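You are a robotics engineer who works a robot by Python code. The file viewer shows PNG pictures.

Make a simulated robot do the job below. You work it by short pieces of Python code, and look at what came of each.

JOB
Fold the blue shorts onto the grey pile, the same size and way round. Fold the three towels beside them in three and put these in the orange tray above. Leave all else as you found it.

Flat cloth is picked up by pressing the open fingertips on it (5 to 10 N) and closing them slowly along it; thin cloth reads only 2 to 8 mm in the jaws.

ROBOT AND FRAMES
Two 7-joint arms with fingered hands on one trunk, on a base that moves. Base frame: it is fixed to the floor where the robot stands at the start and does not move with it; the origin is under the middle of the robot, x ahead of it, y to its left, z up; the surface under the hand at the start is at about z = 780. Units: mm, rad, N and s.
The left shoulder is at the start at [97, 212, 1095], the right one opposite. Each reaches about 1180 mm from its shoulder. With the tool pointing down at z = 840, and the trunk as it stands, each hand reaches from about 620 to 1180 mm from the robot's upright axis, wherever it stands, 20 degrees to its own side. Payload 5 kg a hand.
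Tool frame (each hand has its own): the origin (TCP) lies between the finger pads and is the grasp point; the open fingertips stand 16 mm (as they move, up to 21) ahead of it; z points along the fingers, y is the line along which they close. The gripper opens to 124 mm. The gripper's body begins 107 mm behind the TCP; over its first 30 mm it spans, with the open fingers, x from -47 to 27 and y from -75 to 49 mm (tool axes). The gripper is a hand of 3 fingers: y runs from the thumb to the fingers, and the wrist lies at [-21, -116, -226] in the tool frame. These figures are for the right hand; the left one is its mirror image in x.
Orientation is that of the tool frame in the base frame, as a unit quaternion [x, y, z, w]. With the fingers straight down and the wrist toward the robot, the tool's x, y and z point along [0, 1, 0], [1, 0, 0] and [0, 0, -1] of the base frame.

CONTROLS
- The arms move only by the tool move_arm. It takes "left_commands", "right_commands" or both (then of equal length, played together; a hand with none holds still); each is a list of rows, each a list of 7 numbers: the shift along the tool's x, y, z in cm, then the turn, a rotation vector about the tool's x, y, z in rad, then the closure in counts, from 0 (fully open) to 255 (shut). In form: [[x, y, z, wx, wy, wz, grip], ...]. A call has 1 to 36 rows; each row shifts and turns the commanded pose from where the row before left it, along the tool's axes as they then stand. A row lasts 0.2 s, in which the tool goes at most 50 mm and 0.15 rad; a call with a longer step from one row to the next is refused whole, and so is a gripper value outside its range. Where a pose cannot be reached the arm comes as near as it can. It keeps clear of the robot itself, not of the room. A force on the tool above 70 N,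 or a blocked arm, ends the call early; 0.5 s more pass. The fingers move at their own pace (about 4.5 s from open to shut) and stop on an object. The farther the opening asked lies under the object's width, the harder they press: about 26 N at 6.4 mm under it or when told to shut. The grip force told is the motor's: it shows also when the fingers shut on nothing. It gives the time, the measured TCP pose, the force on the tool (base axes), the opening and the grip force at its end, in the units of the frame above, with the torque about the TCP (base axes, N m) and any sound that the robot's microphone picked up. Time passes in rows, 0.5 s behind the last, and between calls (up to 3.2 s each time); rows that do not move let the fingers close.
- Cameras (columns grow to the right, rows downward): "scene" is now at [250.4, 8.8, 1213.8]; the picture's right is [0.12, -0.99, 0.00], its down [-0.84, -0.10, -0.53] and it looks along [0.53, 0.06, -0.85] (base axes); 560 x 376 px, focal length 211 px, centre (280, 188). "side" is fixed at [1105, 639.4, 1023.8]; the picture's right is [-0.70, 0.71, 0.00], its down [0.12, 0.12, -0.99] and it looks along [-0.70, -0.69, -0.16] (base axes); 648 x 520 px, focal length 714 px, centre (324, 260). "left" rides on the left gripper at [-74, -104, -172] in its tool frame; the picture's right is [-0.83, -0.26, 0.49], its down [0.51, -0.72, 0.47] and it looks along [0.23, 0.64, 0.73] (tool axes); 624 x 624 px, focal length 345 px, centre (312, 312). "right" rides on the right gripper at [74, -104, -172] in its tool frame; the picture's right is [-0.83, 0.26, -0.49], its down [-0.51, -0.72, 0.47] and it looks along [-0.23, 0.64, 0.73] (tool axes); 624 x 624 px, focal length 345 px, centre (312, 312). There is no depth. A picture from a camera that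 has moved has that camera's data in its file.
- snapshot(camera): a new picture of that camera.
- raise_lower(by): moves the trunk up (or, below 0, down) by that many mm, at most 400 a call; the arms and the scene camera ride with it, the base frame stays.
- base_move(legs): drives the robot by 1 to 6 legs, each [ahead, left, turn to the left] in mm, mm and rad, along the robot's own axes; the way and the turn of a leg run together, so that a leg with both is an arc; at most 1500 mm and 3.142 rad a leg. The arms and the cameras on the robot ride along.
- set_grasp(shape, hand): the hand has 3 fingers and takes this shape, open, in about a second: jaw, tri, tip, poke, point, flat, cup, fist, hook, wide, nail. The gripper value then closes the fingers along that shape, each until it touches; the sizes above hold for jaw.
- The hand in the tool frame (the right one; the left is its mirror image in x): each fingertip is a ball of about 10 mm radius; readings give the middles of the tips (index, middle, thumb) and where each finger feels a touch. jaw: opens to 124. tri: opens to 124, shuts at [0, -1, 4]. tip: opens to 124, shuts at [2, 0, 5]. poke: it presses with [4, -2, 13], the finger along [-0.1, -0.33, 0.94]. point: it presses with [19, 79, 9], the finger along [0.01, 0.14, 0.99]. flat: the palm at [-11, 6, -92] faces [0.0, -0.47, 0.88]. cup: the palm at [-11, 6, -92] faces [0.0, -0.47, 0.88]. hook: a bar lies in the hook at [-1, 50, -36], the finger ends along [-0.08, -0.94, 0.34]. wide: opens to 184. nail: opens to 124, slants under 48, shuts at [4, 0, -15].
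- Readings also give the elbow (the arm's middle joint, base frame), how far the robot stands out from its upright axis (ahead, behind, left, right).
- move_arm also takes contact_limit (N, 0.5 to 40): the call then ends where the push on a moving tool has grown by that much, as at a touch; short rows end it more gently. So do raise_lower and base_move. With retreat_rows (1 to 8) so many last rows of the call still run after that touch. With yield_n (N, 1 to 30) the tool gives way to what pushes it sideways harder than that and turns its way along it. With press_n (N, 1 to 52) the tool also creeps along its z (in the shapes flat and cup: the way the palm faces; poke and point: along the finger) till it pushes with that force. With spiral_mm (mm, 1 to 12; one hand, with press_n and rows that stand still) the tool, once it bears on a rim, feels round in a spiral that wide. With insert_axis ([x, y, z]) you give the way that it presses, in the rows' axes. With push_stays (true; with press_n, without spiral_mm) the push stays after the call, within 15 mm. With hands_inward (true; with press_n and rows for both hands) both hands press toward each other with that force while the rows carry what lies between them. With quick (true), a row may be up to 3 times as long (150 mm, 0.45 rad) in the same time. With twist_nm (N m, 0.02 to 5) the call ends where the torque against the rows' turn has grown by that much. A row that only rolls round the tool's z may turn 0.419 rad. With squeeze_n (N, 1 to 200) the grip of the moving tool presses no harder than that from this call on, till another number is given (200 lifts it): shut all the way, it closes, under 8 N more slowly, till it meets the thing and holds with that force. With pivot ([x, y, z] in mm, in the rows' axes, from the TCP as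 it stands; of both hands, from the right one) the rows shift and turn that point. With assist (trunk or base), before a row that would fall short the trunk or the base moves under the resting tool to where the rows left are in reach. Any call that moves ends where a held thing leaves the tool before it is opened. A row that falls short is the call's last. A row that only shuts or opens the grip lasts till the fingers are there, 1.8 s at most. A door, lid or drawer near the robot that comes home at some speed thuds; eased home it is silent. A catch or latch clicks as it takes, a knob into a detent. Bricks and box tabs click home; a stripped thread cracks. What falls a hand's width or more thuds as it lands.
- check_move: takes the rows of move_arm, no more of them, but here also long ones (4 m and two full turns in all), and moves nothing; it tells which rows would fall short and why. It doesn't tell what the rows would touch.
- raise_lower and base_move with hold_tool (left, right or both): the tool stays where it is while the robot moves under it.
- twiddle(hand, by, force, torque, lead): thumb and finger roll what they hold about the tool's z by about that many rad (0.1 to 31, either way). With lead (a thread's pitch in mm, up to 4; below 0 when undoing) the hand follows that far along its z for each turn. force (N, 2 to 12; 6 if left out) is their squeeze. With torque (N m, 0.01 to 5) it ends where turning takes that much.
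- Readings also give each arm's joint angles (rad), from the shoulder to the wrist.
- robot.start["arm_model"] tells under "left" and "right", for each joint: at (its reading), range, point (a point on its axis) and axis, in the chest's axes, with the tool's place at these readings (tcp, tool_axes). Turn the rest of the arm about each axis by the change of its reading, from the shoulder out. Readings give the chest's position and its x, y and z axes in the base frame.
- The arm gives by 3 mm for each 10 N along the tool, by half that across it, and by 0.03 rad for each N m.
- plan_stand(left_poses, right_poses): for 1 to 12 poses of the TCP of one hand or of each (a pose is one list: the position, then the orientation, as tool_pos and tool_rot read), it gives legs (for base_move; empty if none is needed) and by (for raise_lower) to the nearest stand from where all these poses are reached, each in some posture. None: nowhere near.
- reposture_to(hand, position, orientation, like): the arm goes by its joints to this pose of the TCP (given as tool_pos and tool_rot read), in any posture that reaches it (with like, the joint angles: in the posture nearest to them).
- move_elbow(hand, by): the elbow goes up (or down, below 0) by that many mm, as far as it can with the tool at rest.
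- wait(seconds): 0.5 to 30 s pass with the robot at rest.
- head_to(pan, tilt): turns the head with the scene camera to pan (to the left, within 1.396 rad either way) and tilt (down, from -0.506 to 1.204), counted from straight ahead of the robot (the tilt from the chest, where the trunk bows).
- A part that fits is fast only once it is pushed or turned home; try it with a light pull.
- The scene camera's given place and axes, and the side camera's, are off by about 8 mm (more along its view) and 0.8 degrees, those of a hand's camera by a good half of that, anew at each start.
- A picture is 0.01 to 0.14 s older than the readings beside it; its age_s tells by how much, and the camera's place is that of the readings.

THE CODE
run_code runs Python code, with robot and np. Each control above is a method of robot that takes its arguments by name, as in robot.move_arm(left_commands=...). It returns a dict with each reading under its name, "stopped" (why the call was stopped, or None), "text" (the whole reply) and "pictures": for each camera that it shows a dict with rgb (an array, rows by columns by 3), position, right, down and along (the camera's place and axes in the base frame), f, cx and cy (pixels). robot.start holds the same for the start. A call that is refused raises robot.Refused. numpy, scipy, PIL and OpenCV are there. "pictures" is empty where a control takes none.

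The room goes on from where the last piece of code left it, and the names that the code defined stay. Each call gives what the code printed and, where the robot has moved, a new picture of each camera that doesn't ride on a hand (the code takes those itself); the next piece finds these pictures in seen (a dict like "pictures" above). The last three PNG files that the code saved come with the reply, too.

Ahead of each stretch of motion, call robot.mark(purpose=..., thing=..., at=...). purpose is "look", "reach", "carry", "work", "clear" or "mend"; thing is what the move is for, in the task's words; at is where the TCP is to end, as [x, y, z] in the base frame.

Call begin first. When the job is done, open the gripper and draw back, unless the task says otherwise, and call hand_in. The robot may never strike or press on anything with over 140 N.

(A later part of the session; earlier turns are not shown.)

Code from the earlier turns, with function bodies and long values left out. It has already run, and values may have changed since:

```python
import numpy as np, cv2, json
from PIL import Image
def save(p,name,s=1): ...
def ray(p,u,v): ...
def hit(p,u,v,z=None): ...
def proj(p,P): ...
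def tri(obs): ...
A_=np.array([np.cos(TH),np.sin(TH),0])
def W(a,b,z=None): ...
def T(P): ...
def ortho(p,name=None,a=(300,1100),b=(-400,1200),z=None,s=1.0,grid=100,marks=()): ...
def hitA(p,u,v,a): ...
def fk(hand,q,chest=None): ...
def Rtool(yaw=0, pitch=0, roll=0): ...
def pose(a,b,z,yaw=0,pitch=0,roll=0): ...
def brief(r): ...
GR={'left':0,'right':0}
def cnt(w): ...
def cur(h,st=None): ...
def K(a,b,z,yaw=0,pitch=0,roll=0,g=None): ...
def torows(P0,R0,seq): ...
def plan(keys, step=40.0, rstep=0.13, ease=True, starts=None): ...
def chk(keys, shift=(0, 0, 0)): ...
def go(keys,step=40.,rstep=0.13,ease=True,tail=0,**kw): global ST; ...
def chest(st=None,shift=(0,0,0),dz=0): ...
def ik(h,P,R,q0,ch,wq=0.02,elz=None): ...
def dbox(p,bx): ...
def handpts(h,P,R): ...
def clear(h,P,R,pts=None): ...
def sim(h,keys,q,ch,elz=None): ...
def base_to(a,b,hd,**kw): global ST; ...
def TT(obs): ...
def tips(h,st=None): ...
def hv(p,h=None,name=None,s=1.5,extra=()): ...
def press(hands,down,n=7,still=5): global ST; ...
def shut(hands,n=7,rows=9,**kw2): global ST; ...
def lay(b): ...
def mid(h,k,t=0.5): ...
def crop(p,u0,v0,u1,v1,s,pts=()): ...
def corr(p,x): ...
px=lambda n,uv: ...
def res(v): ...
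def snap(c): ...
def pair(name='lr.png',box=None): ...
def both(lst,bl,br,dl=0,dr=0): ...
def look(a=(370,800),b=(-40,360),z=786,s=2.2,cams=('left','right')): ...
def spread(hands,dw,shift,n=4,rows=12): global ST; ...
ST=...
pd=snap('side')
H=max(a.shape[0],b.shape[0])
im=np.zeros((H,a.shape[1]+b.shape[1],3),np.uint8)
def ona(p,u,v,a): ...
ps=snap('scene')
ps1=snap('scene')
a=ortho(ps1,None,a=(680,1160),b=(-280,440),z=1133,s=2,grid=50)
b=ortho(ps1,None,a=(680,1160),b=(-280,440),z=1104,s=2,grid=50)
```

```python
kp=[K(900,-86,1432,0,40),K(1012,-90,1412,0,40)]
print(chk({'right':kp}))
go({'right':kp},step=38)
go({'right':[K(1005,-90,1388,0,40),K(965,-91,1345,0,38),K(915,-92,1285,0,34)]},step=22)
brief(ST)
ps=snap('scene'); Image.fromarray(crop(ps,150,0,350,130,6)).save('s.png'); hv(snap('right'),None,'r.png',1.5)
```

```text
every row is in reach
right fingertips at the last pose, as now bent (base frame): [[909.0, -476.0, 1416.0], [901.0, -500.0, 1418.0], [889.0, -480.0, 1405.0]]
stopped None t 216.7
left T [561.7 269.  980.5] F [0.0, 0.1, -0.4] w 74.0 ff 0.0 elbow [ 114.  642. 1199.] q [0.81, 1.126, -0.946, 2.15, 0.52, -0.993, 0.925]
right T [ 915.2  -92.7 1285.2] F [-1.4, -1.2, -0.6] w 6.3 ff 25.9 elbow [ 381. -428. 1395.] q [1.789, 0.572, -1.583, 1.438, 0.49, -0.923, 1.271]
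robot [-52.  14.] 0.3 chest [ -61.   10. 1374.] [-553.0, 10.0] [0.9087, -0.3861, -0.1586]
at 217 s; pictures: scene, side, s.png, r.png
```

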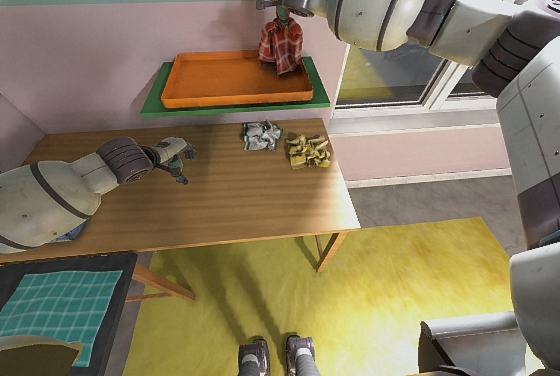

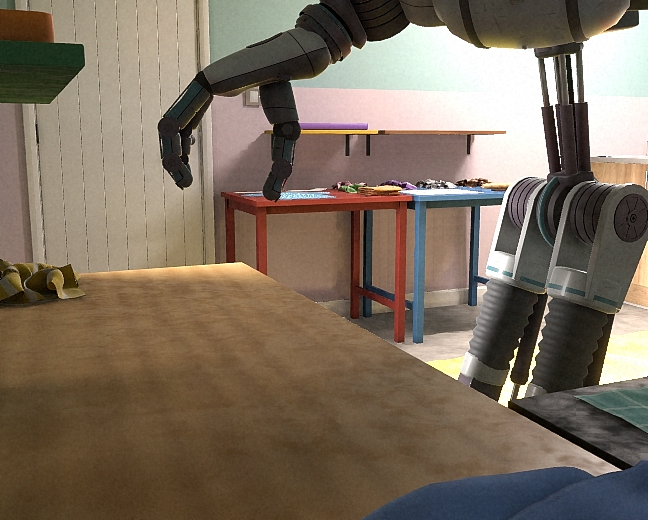

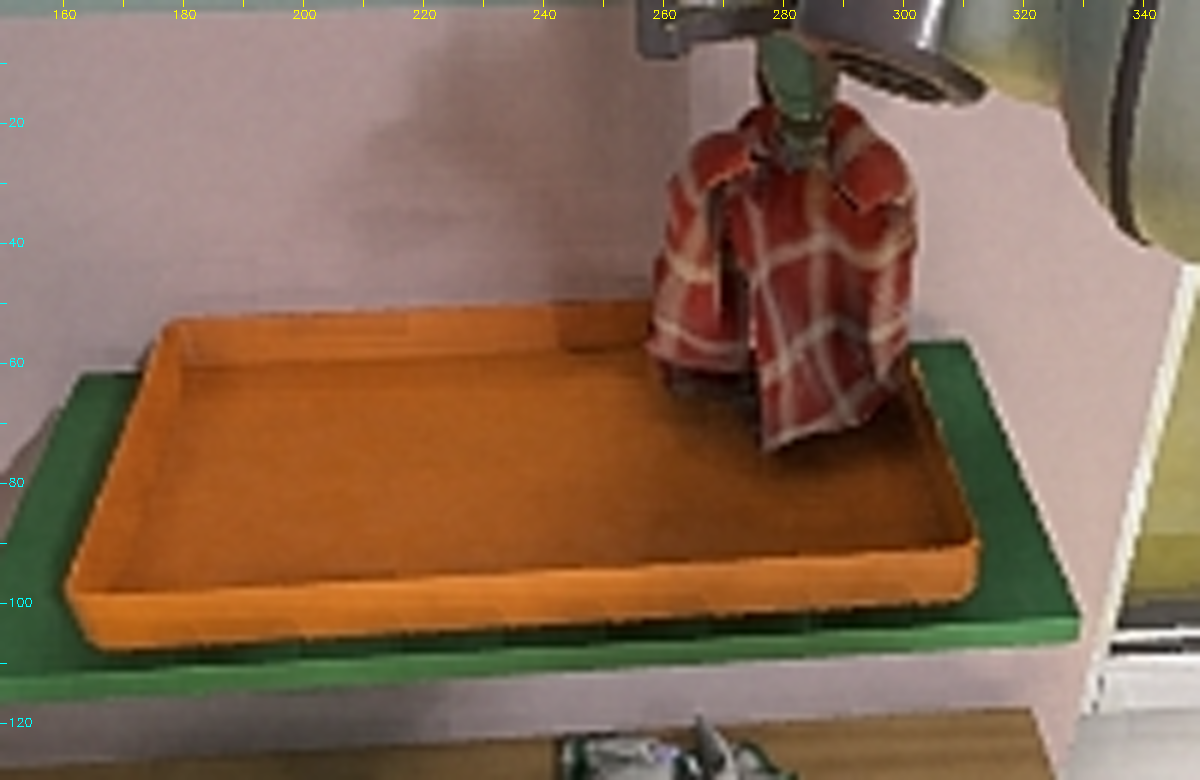

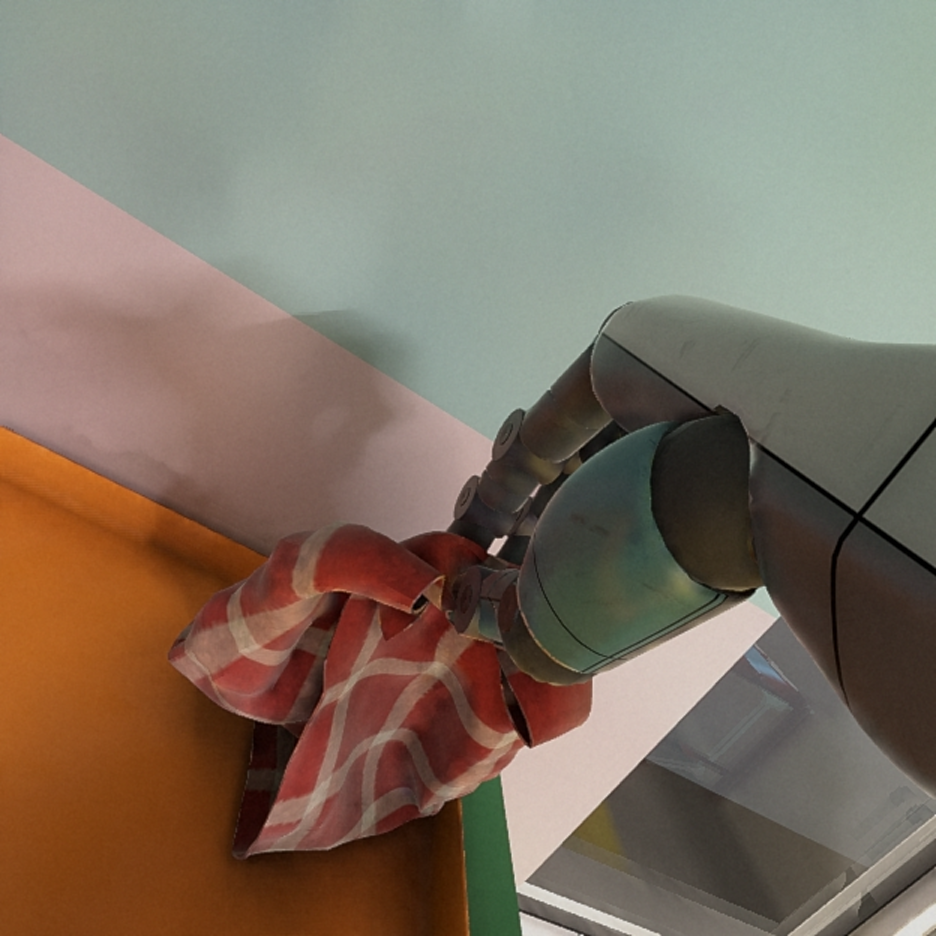

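```python
pr=snap('right'); ps=snap('scene')
a=crop(pr,90,330,420,600,3.2); b=crop(ps,245,10,315,85,11.5)
H=max(a.shape[0],b.shape[0]); im=np.zeros((H,a.shape[1]+b.shape[1],3),np.uint8); im[:a.shape[0],:a.shape[1]]=a; im[:b.shape[0],a.shape[1]:]=b
im=(255*(im/255.)**0.7).astype(np.uint8)
Image.fromarray(im).save('c.png')
print(TT([(ps,276.5,74.5),(pr,158,570)]),TT([(ps,257.5,57),(pr,112,438)]),TT([(ps,273,62),(pr,190,482)]))
```

```text
(array([ 899.,  -69., 1117.]), [[np.float64(0.8), np.float64(-0.2)], [np.float64(-5.0), np.float64(-0.7)]]) (array([9.340e+02, 1.000e+00, 1.166e+03]), [[np.float64(0.8), np.float64(0.1)], [np.float64(-3.9), np.float64(-2.5)]]) (array([ 946.,  -62., 1143.]), [[np.float64(1.4), np.float64(-0.5)], [np.float64(-7.6), np.float64(-1.3)]])
at 217 s; pictures: c.png
```

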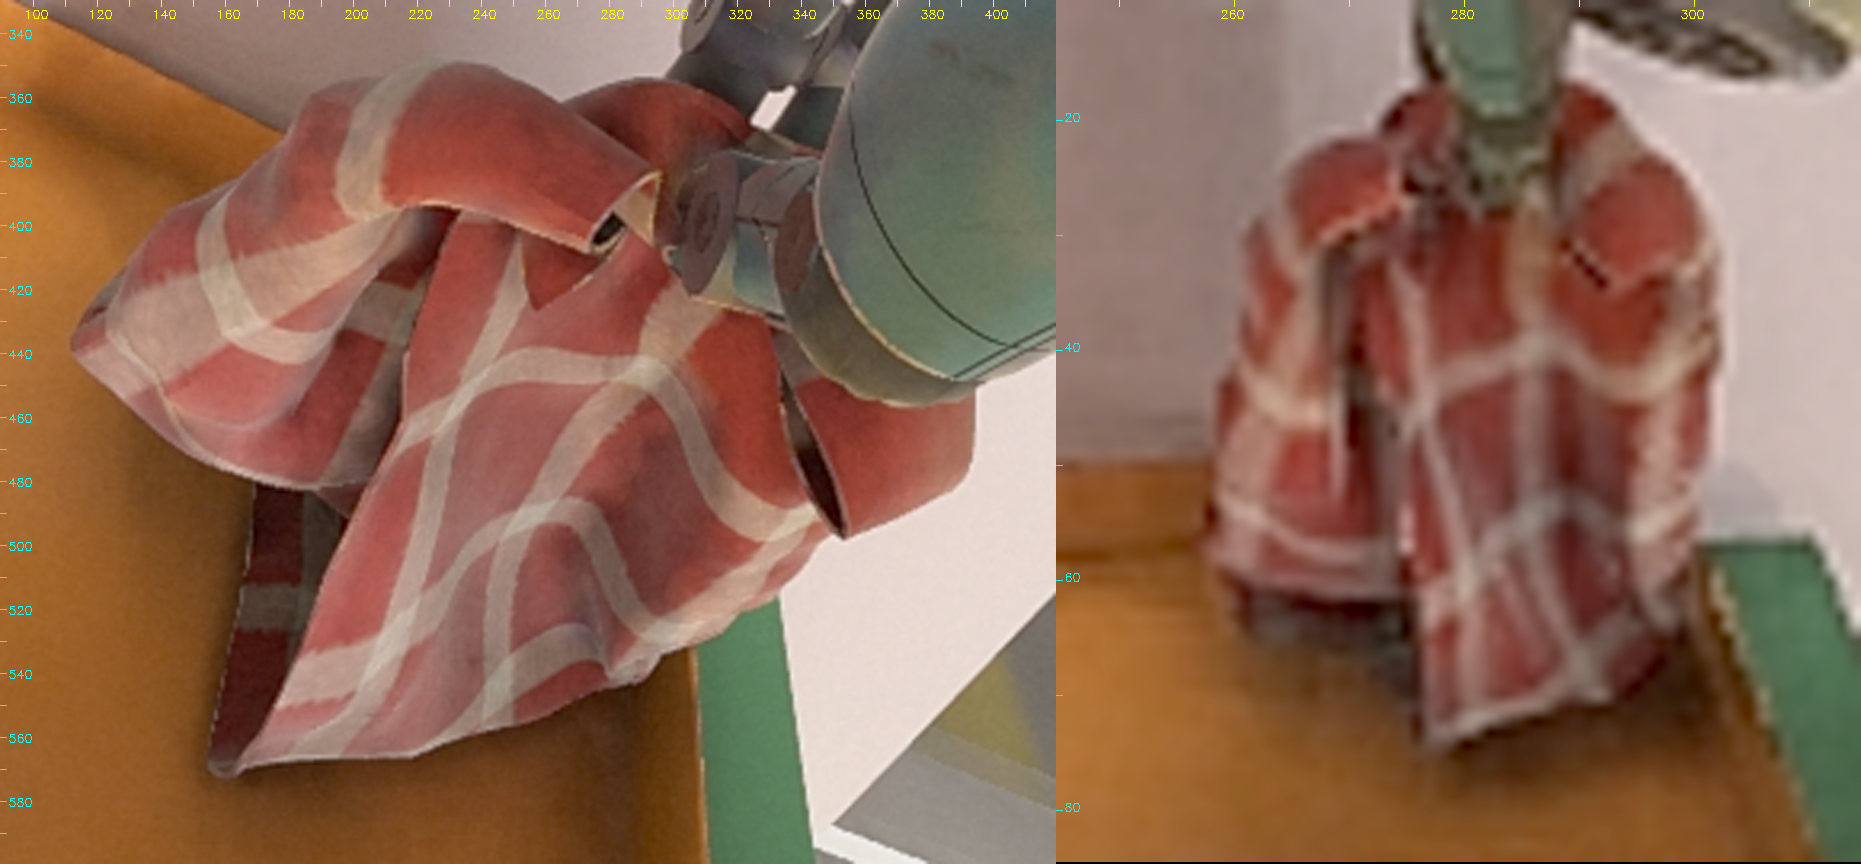

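```python
go({'right':[K(865,-93,1235,0,28),K(825,-94,1180,0,18),K(812,-94,1148,0,10)]},step=22)
brief(ST)
ps=snap('scene'); pr=snap('right'); Image.fromarray(crop(ps,150,0,350,130,6)).save('s.png'); hv(pr,None,'r.png',1.5)
a=ortho(ps,None,a=(700,1120),b=(-220,100),z=1115,s=2.4,grid=50); b=ortho(pr,None,a=(700,1120),b=(-220,100),z=1115,s=2.4,grid=50)
Image.fromarray(np.hstack([a,b])).save('o.png')
```

```text
stopped None t 219.5
left T [561.8 269.1 980.3] F [0.3, -0.1, -0.8] w 74.0 ff 0.1 elbow [ 114.  642. 1198.] q [0.812, 1.126, -0.946, 2.152, 0.52, -0.995, 0.925]
right T [ 812.5  -93.7 1147.7] F [-0.7, -0.9, 0.3] w 6.3 ff 26.1 elbow [ 370. -451. 1375.] q [1.749, 0.623, -1.641, 1.564, 0.846, -1.08, 1.152]
robot [-52.  14.] 0.3 chest [ -60.   10. 1374.] [-553.0, 10.0] [0.9085, -0.386, -0.1603]
at 219 s; pictures: scene, side, s.png, r.png, o.png
```

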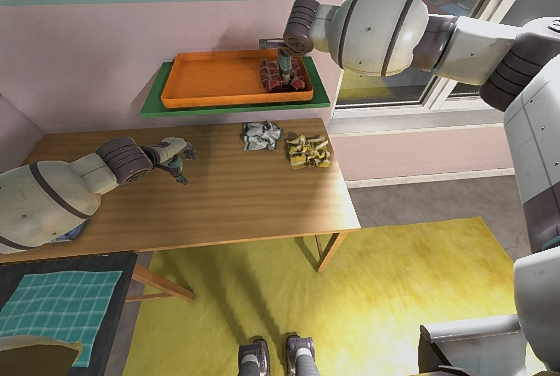

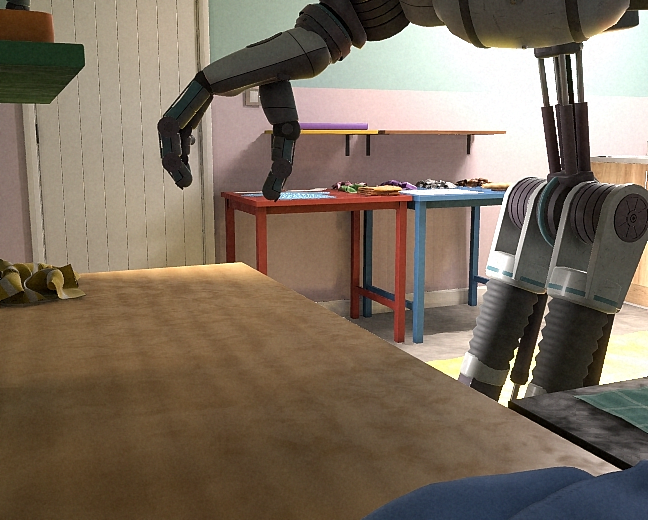

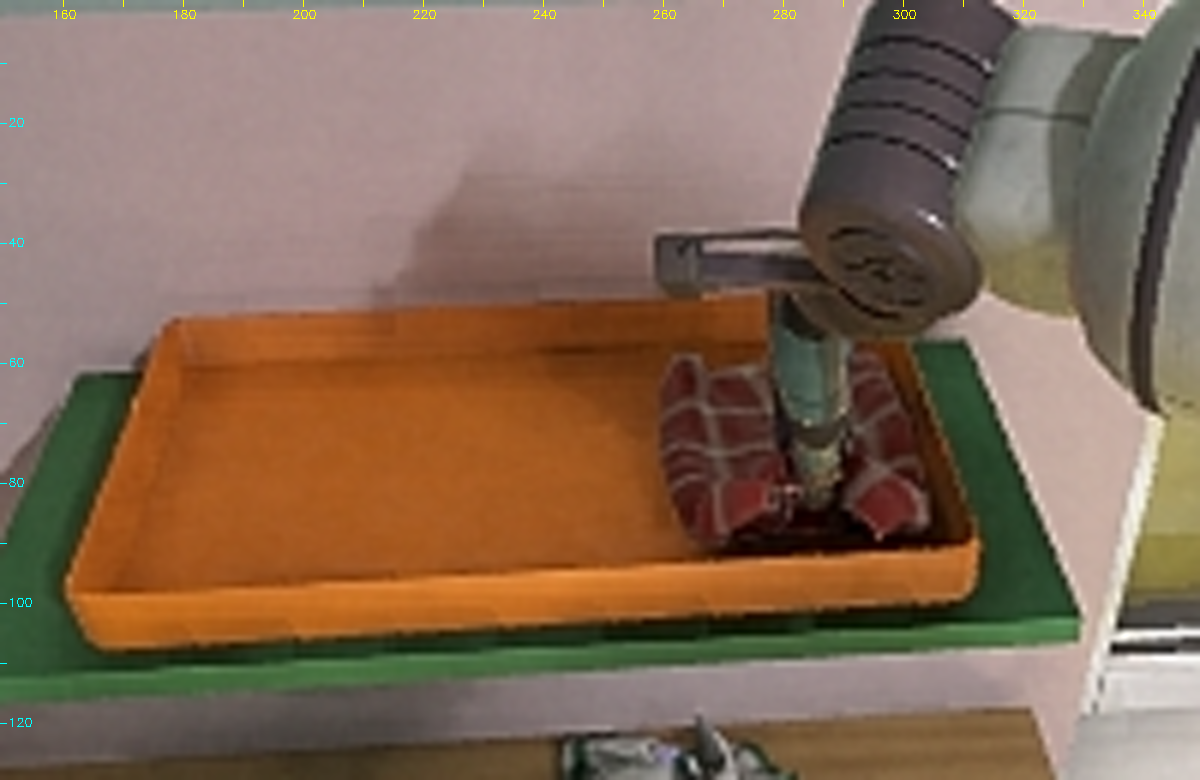

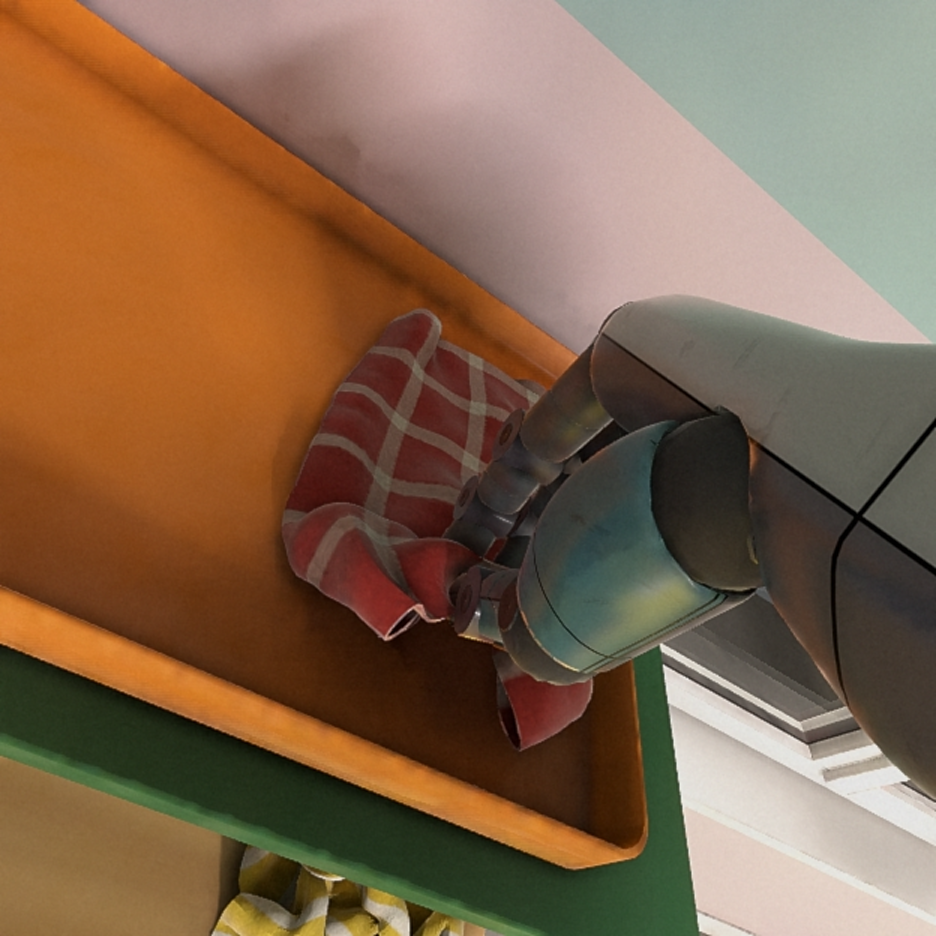

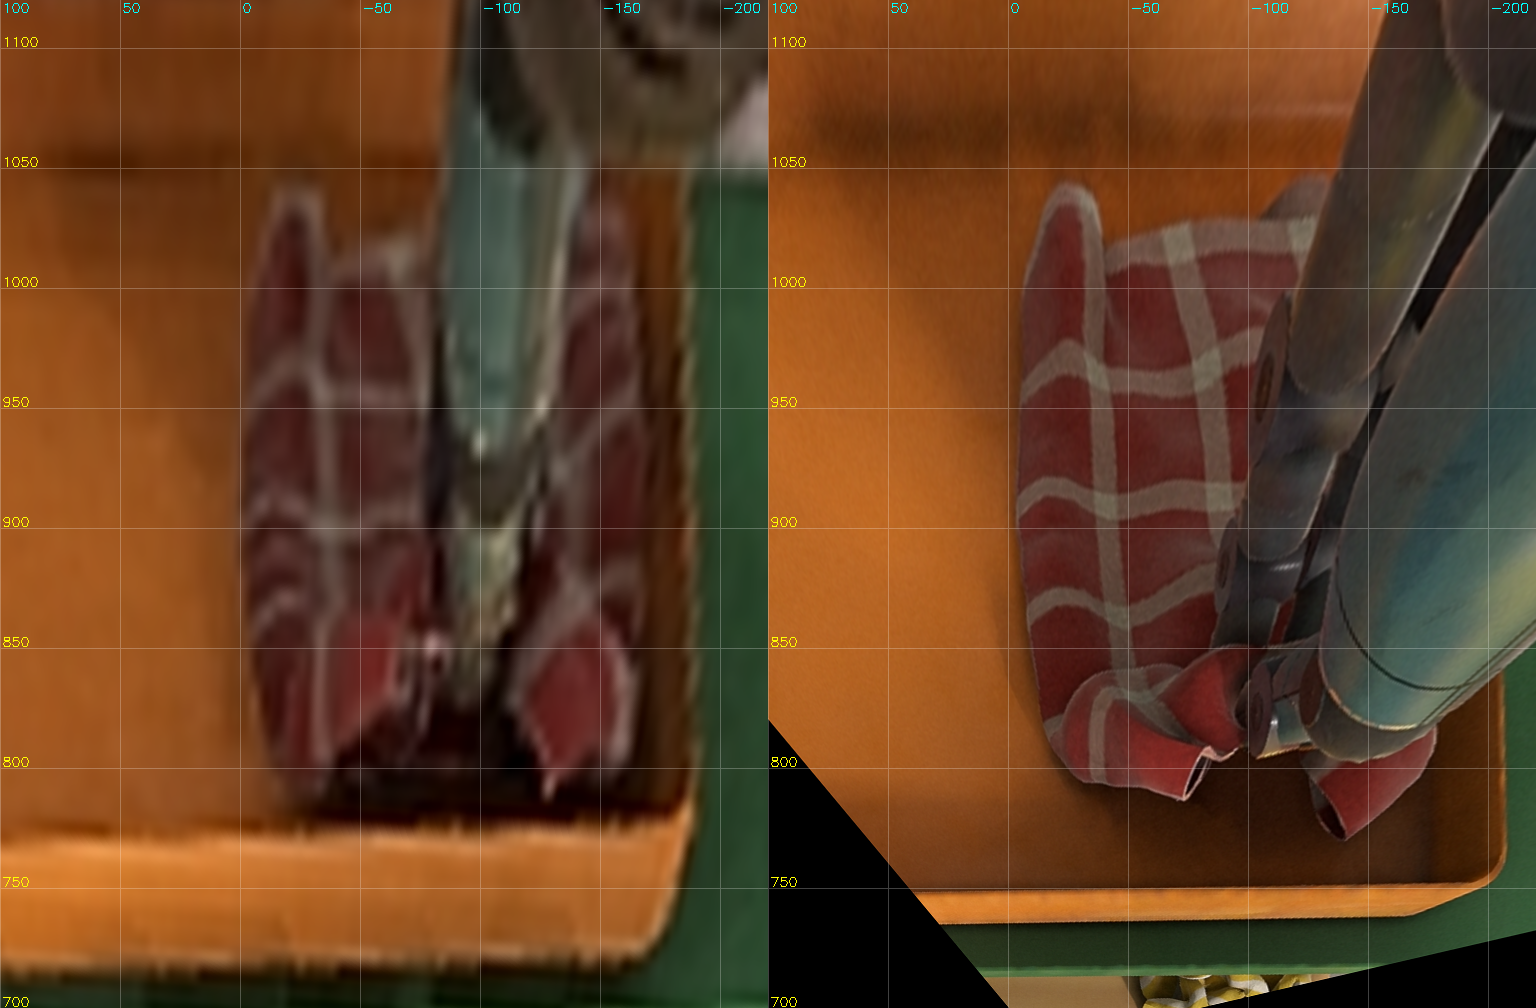

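```python
go({'right':[K(808,-94,1130,0,3)]},step=12,contact_limit=6)
brief(ST)
press(['right'],4,n=5,still=3)
brief(ST); print(ST['text'].split('right_fingertips')[1][:300])
hv(snap('right'),None,'r.png',1.5)
```

```text
stopped None t 220.7
left T [561.9 269.2 980. ] F [0.1, -0.1, -0.9] w 74.0 ff 0.0 elbow [ 114.  642. 1198.] q [0.812, 1.126, -0.946, 2.152, 0.52, -0.995, 0.925]
right T [ 807.7  -93.6 1129.4] F [-0.2, -0.1, 0.2] w 6.3 ff 26.0 elbow [ 377. -439. 1372.] q [1.74, 0.593, -1.628, 1.489, 0.99, -1.114, 1.059]
robot [-52.  14.] 0.3 chest [ -60.   10. 1374.] [-553.0, 10.0] [0.9084, -0.386, -0.1606]
stopped None t 221.9
left T [561.1 269.  980. ] F [0.0, 0.0, -0.6] w 74.0 ff 0.0 elbow [ 114.  642. 1198.] q [0.81, 1.126, -0.946, 2.15, 0.52, -0.995, 0.925]
right T [ 808.1  -94.4 1120.7] F [-0.7, -0.8, 4.6] w 6.3 ff 26.4 elbow [ 377. -438. 1366.] q [1.726, 0.593, -1.63, 1.487, 0.976, -1.105, 1.065]
robot [-52.  14.] 0.3 chest [ -61.   10. 1374.] [-553.0, 10.0] [0.9086, -0.3861, -0.1593]
: [[8.5, 11.2, 4.0], [-14.8, 13.0, 3.1], [-0.7, -9.1, 1.7]]
right_joint angles: [1.726, 0.593, -1.63, 1.487, 0.976, -1.105, 1.065]
right_elbow: [174.1, -551.1, 1366.0]
right joints allow a turn about the tool's z of: [2.269, -2.094]
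trunk travel left (down, up): [-553.0, 10.0]
robot x, y, heading: [
at 222 s; pictures: scene, side, r.png
```

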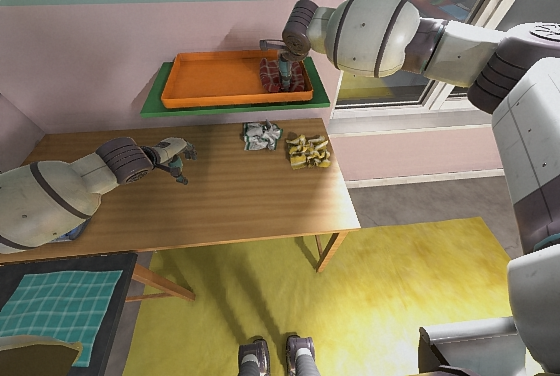

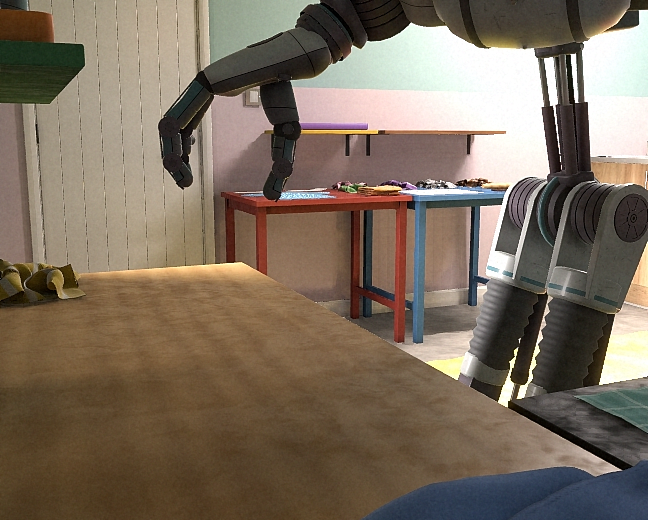

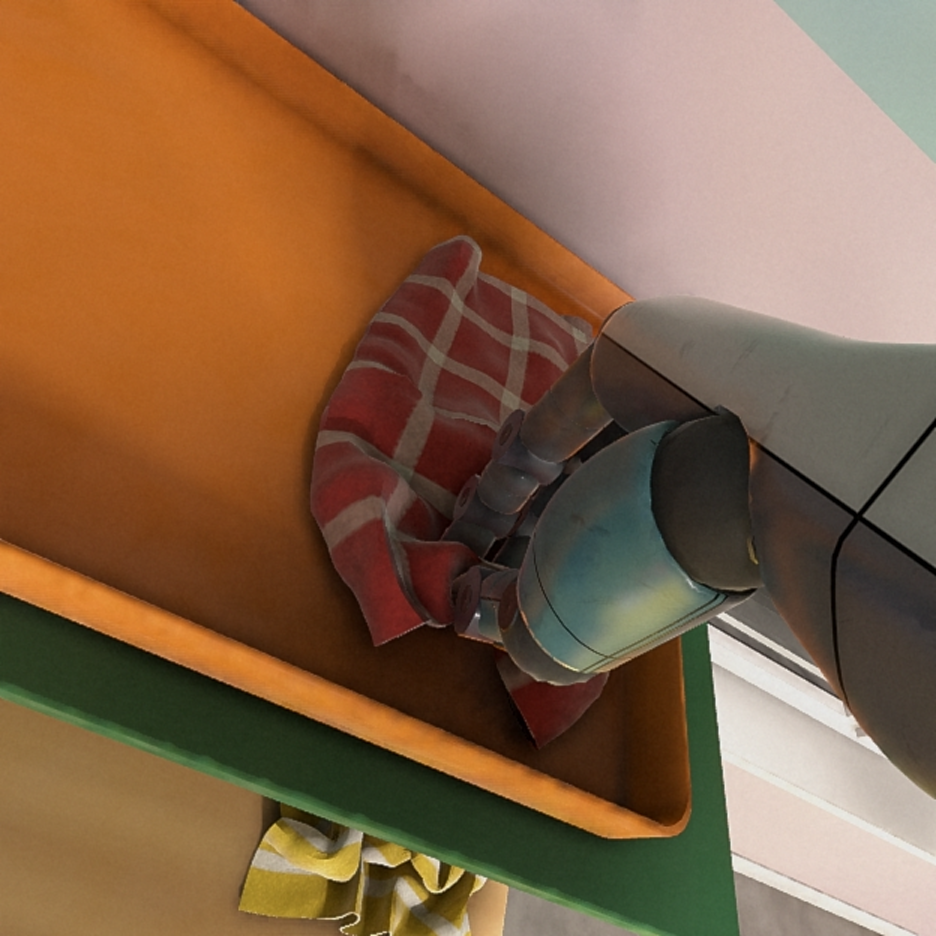

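```python
robot.mark(purpose='clear',thing='red towel in the orange tray',at=list(map(float,W(790,-94,1200))))
GR['right']=242
spread(['right'],40,-5,n=4,rows=8)
brief(ST)
hv(snap('right'),None,'r0.png',1.5)
go({'right':[K(806,-94,1160,0,5),K(785,-100,1205,0,8)]},step=25)
ps=snap('scene'); pr=snap('right'); hv(pr,None,'r.png',1.5)
a=ortho(ps,None,a=(700,1120),b=(-220,100),z=1115,s=2.4,grid=50); b=ortho(pr,None,a=(700,1120),b=(-220,100),z=1115,s=2.4,grid=50)
Image.fromarray(np.hstack([a,b])).save('o.png')
```

```text
stopped None t 224.9
left T [561.1 269.  980.2] F [-0.2, 0.1, -0.5] w 74.0 ff 0.0 elbow [ 114.  642. 1198.] q [0.812, 1.126, -0.946, 2.15, 0.52, -0.995, 0.925]
right T [ 803.   -93.9 1121.1] F [-0.4, -0.5, 5.2] w 49.2 ff 0.0 elbow [ 376. -441. 1367.] q [1.728, 0.599, -1.627, 1.499, 0.981, -1.112, 1.068]
robot [-52.  14.] 0.3 chest [ -61.   10. 1374.] [-553.0, 10.0] [0.9085, -0.3861, -0.1596]
at 227 s; pictures: scene, side, r0.png, r.png, o.png
```

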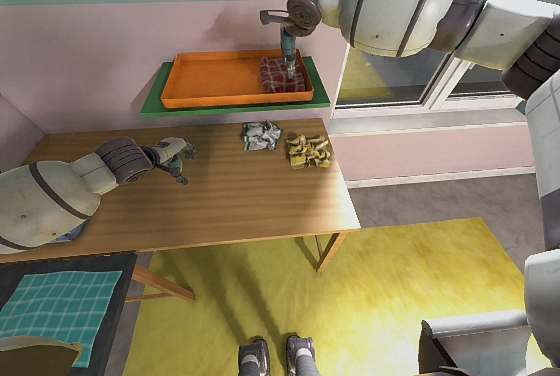

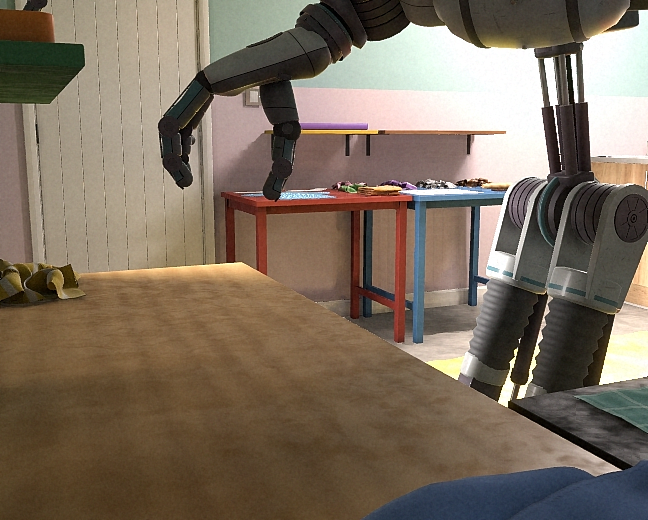

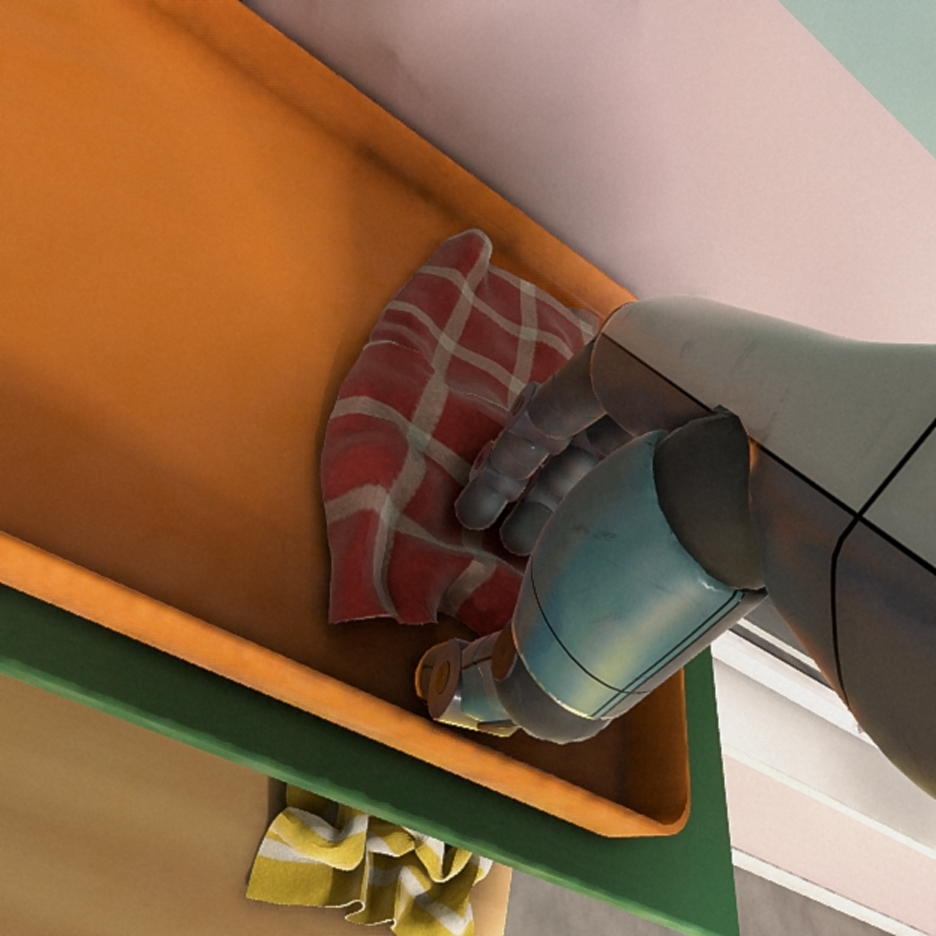

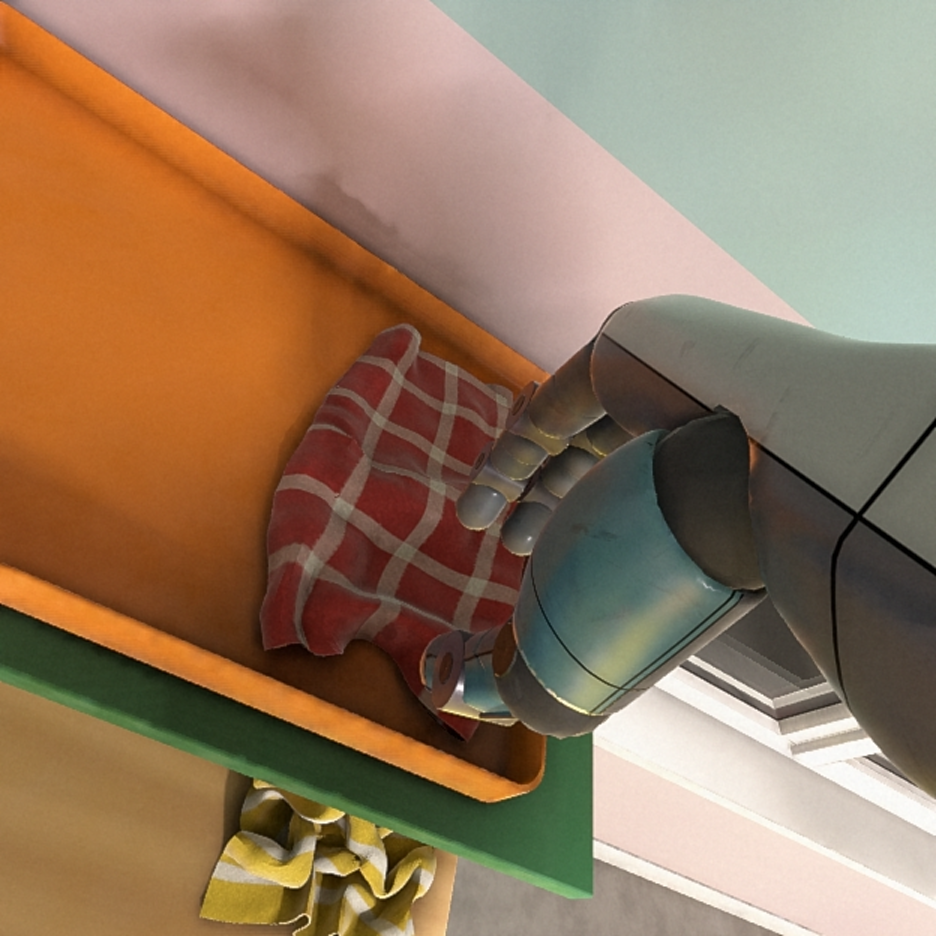

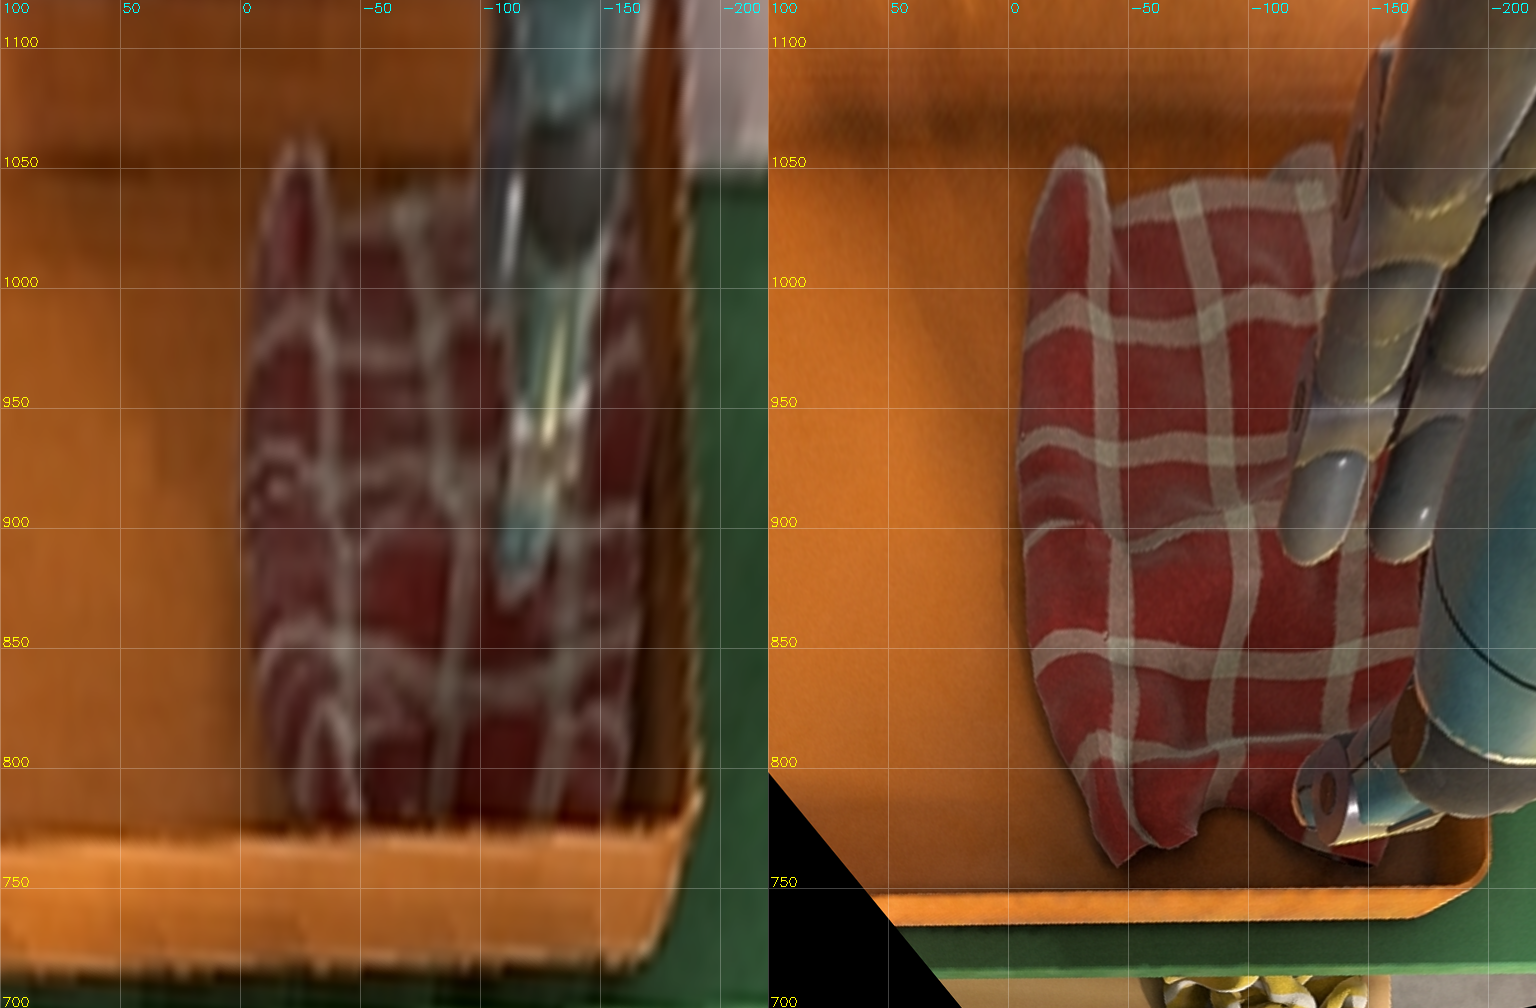

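```python
PR2=snap('right'); PL2=snap('left'); PS2=snap('scene'); PD2=snap('side')
a=crop(PR2,120,510,320,624,4.5); b=crop(PL2,484,50,624,200,5); c=crop(PD2,0,245,100,320,8); d=crop(PS2,275,120,345,180,10)
im=np.zeros((1400,1650,3),np.uint8)
def put(im,x,y,t): im[y:y+t.shape[0],x:x+t.shape[1]]=t
put(im,0,0,a); put(im,920,0,b); put(im,0,760,c); put(im,820,760,d)
Image.fromarray(im).save('c.png')
```

```text
at 227 s; pictures: c.png
```

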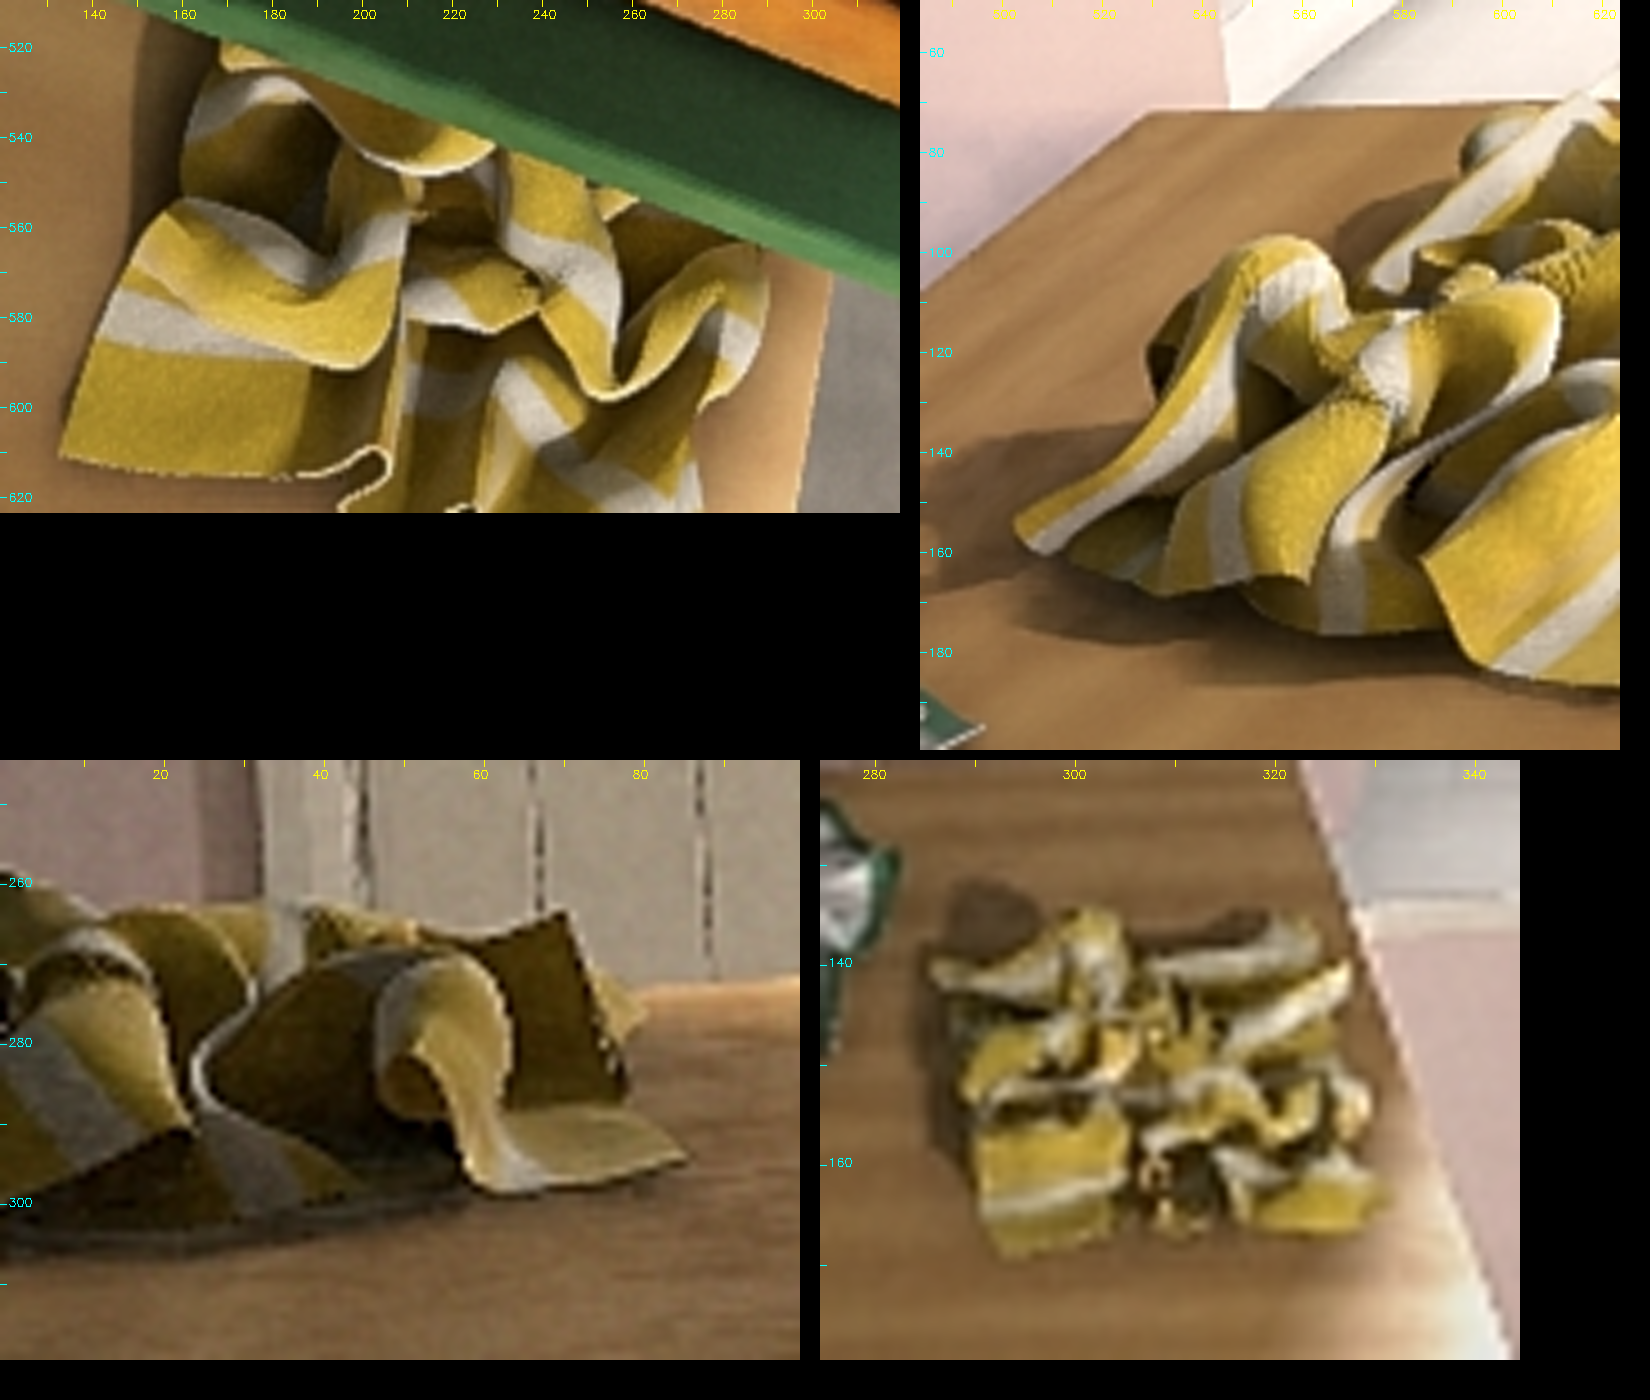

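```python
kr=[K(690,-135,1225,5,8,g=cnt(44)),K(610,-215,1130,12,8),K(610,-285,980,20,6),K(650,-305,885,25,4)]
kl=[K(570,200,965,-14,9,g=cnt(44)),K(590,80,940,-20,7),K(620,-30,910,-26,5),K(655,-100,885,-30,4)]
qr=sim('right',kr,ST['right_joint angles'],chest())
ql=sim('left',kl,ST['left_joint angles'],chest())
print(chk({'right':kr,'left':kl}))
kr2=[K(712,-290,815,25,3)]; kl2=[K(715,-140,815,-30,3)]
sim('right',kr2,qr,chest()); sim('left',kl2,ql,chest())
print(chk({'right':kr+kr2,'left':kl+kl2}))
```

```text
right [ 690. -135. 1225.] err 0.0 0.0 q [ 1.85  0.85 -1.58  1.91  0.99 -1.2   1.09] elbow [ 301. -537. 1408.] clear shelf,table (122, 478)
right [ 610. -215. 1130.] err 0.0 0.0 q [ 1.73  1.12 -1.65  2.11  0.89 -0.99  1.  ] elbow [ 202. -616. 1367.] clear shelf,table (71, 383)
right [ 610. -285.  980.] err 0.0 0.0 q [ 1.57  1.19 -1.77  1.95  0.85 -0.64  0.78] elbow [ 171. -631. 1329.] clear shelf,table (44, 231)
right [ 650. -305.  885.] err 0.0 0.0 q [ 1.52  1.07 -1.86  1.7   0.99 -0.44  0.56] elbow [ 215. -603. 1304.] clear shelf,table (79, 134)
left [570. 200. 965.] err 0.0 0.0 q [ 0.85  0.99 -0.99  2.12  0.5  -1.06  0.88] elbow [ 157.  606. 1160.] clear shelf,table (80, 219)
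left [590.  80. 940.] err 0.0 0.0 q [ 0.93  0.74 -1.08  2.01  0.47 -1.14  0.82] elbow [ 229.  523. 1112.] clear shelf,table (74, 192)
left [620. -30. 910.] err 0.0 0.0 q [ 0.99  0.52 -1.16  1.81  0.48 -1.13  0.74] elbow [ 287.  430. 1088.] clear shelf,table (62, 160)
left [ 655. -100.  885.] err 0.0 0.0 q [ 1.04  0.36 -1.2   1.6   0.52 -1.06  0.65] elbow [ 319.  361. 1085.] clear shelf,table (63, 134)
every row is in reach
left fingertips at the last pose, as now bent (base frame): [[584.0, -394.0, 884.0], [605.0, -379.0, 884.0], [534.0, -311.0, 879.0]]
right fingertips at the last pose, as now bent (base frame): [[512.0, -527.0, 882.0], [513.0, -552.0, 883.0], [446.0, -538.0, 878.0]]
right [ 712. -290.  815.] err 0.0 0.0 q [ 1.47  0.88 -1.9   1.42  1.13 -0.34  0.45] elbow [ 279. -547. 1271.] clear shelf,table (102, 63)
left [ 715. -140.  815.] err 0.0 0.0 q [ 1.05  0.2  -1.22  1.25  0.54 -0.9   0.56] elbow [ 337.  283. 1080.] clear shelf,table (44, 63)
every row is in reach
left fingertips at the last pose, as now bent (base frame): [[624.0, -454.0, 813.0], [644.0, -440.0, 813.0], [573.0, -372.0, 810.0]]
right fingertips at the last pose, as now bent (base frame): [[575.0, -537.0, 811.0], [576.0, -562.0, 812.0], [509.0, -548.0, 809.0]]
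at 227 s; pictures: scene, side
```

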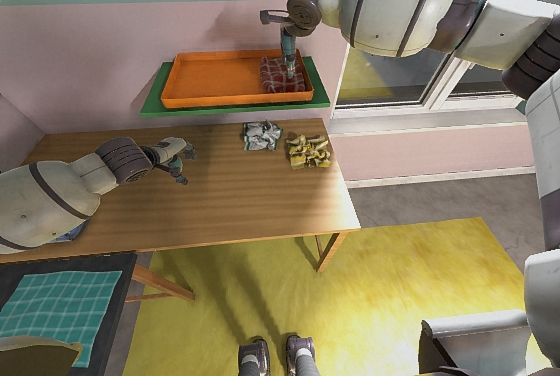

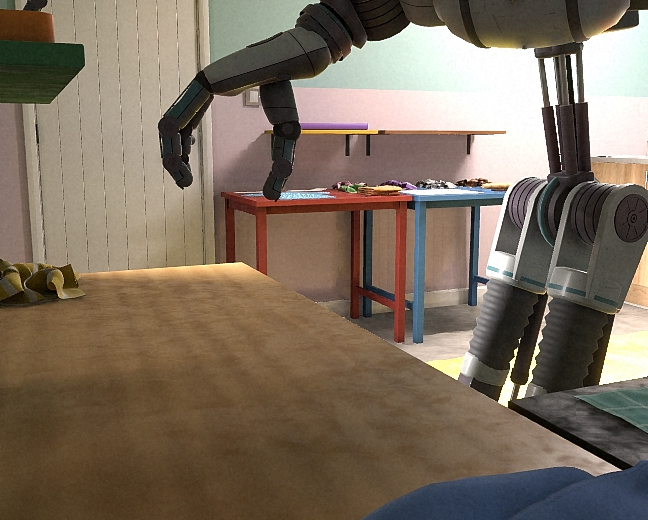

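```python
robot.mark(purpose='reach',thing='near corners of the yellow towel',at=list(map(float,W(712,-290,800))))
kr=[K(690,-135,1225,5,8,g=cnt(40)),K(610,-215,1130,12,8),K(605,-285,980,20,6),K(650,-305,885,25,4)]
kl=[K(570,200,965,-14,9,g=cnt(40)),K(590,80,940,-20,7),K(620,-30,910,-26,5),K(655,-100,885,-30,4)]
go({'right':kr,'left':kl},step=42)
brief(ST); pair('lr.png'); look(a=(620,940),b=(-380,-40),z=783,s=2.8)
PL3=snap('left'); PR3=snap('right'); PD3=snap('side'); PS3=snap('scene')
```

```text
stopped None t 230.6
left T [ 656.2 -100.3  885.1] F [-0.1, -0.5, -0.3] w 41.4 ff 0.0 elbow [ 317.  358. 1083.] q [1.021, 0.354, -1.182, 1.593, 0.513, -1.061, 0.634]
right T [ 651.8 -304.9  884.4] F [0.2, -0.7, 0.0] w 41.8 ff 0.0 elbow [ 214. -602. 1302.] q [1.496, 1.063, -1.845, 1.684, 1.009, -0.436, 0.532]
robot [-52.  14.] 0.3 chest [ -61.   10. 1374.] [-554.0, 10.0] [0.9091, -0.3863, -0.1559]
at 231 s; pictures: scene, side, lr.png, o2.png
```

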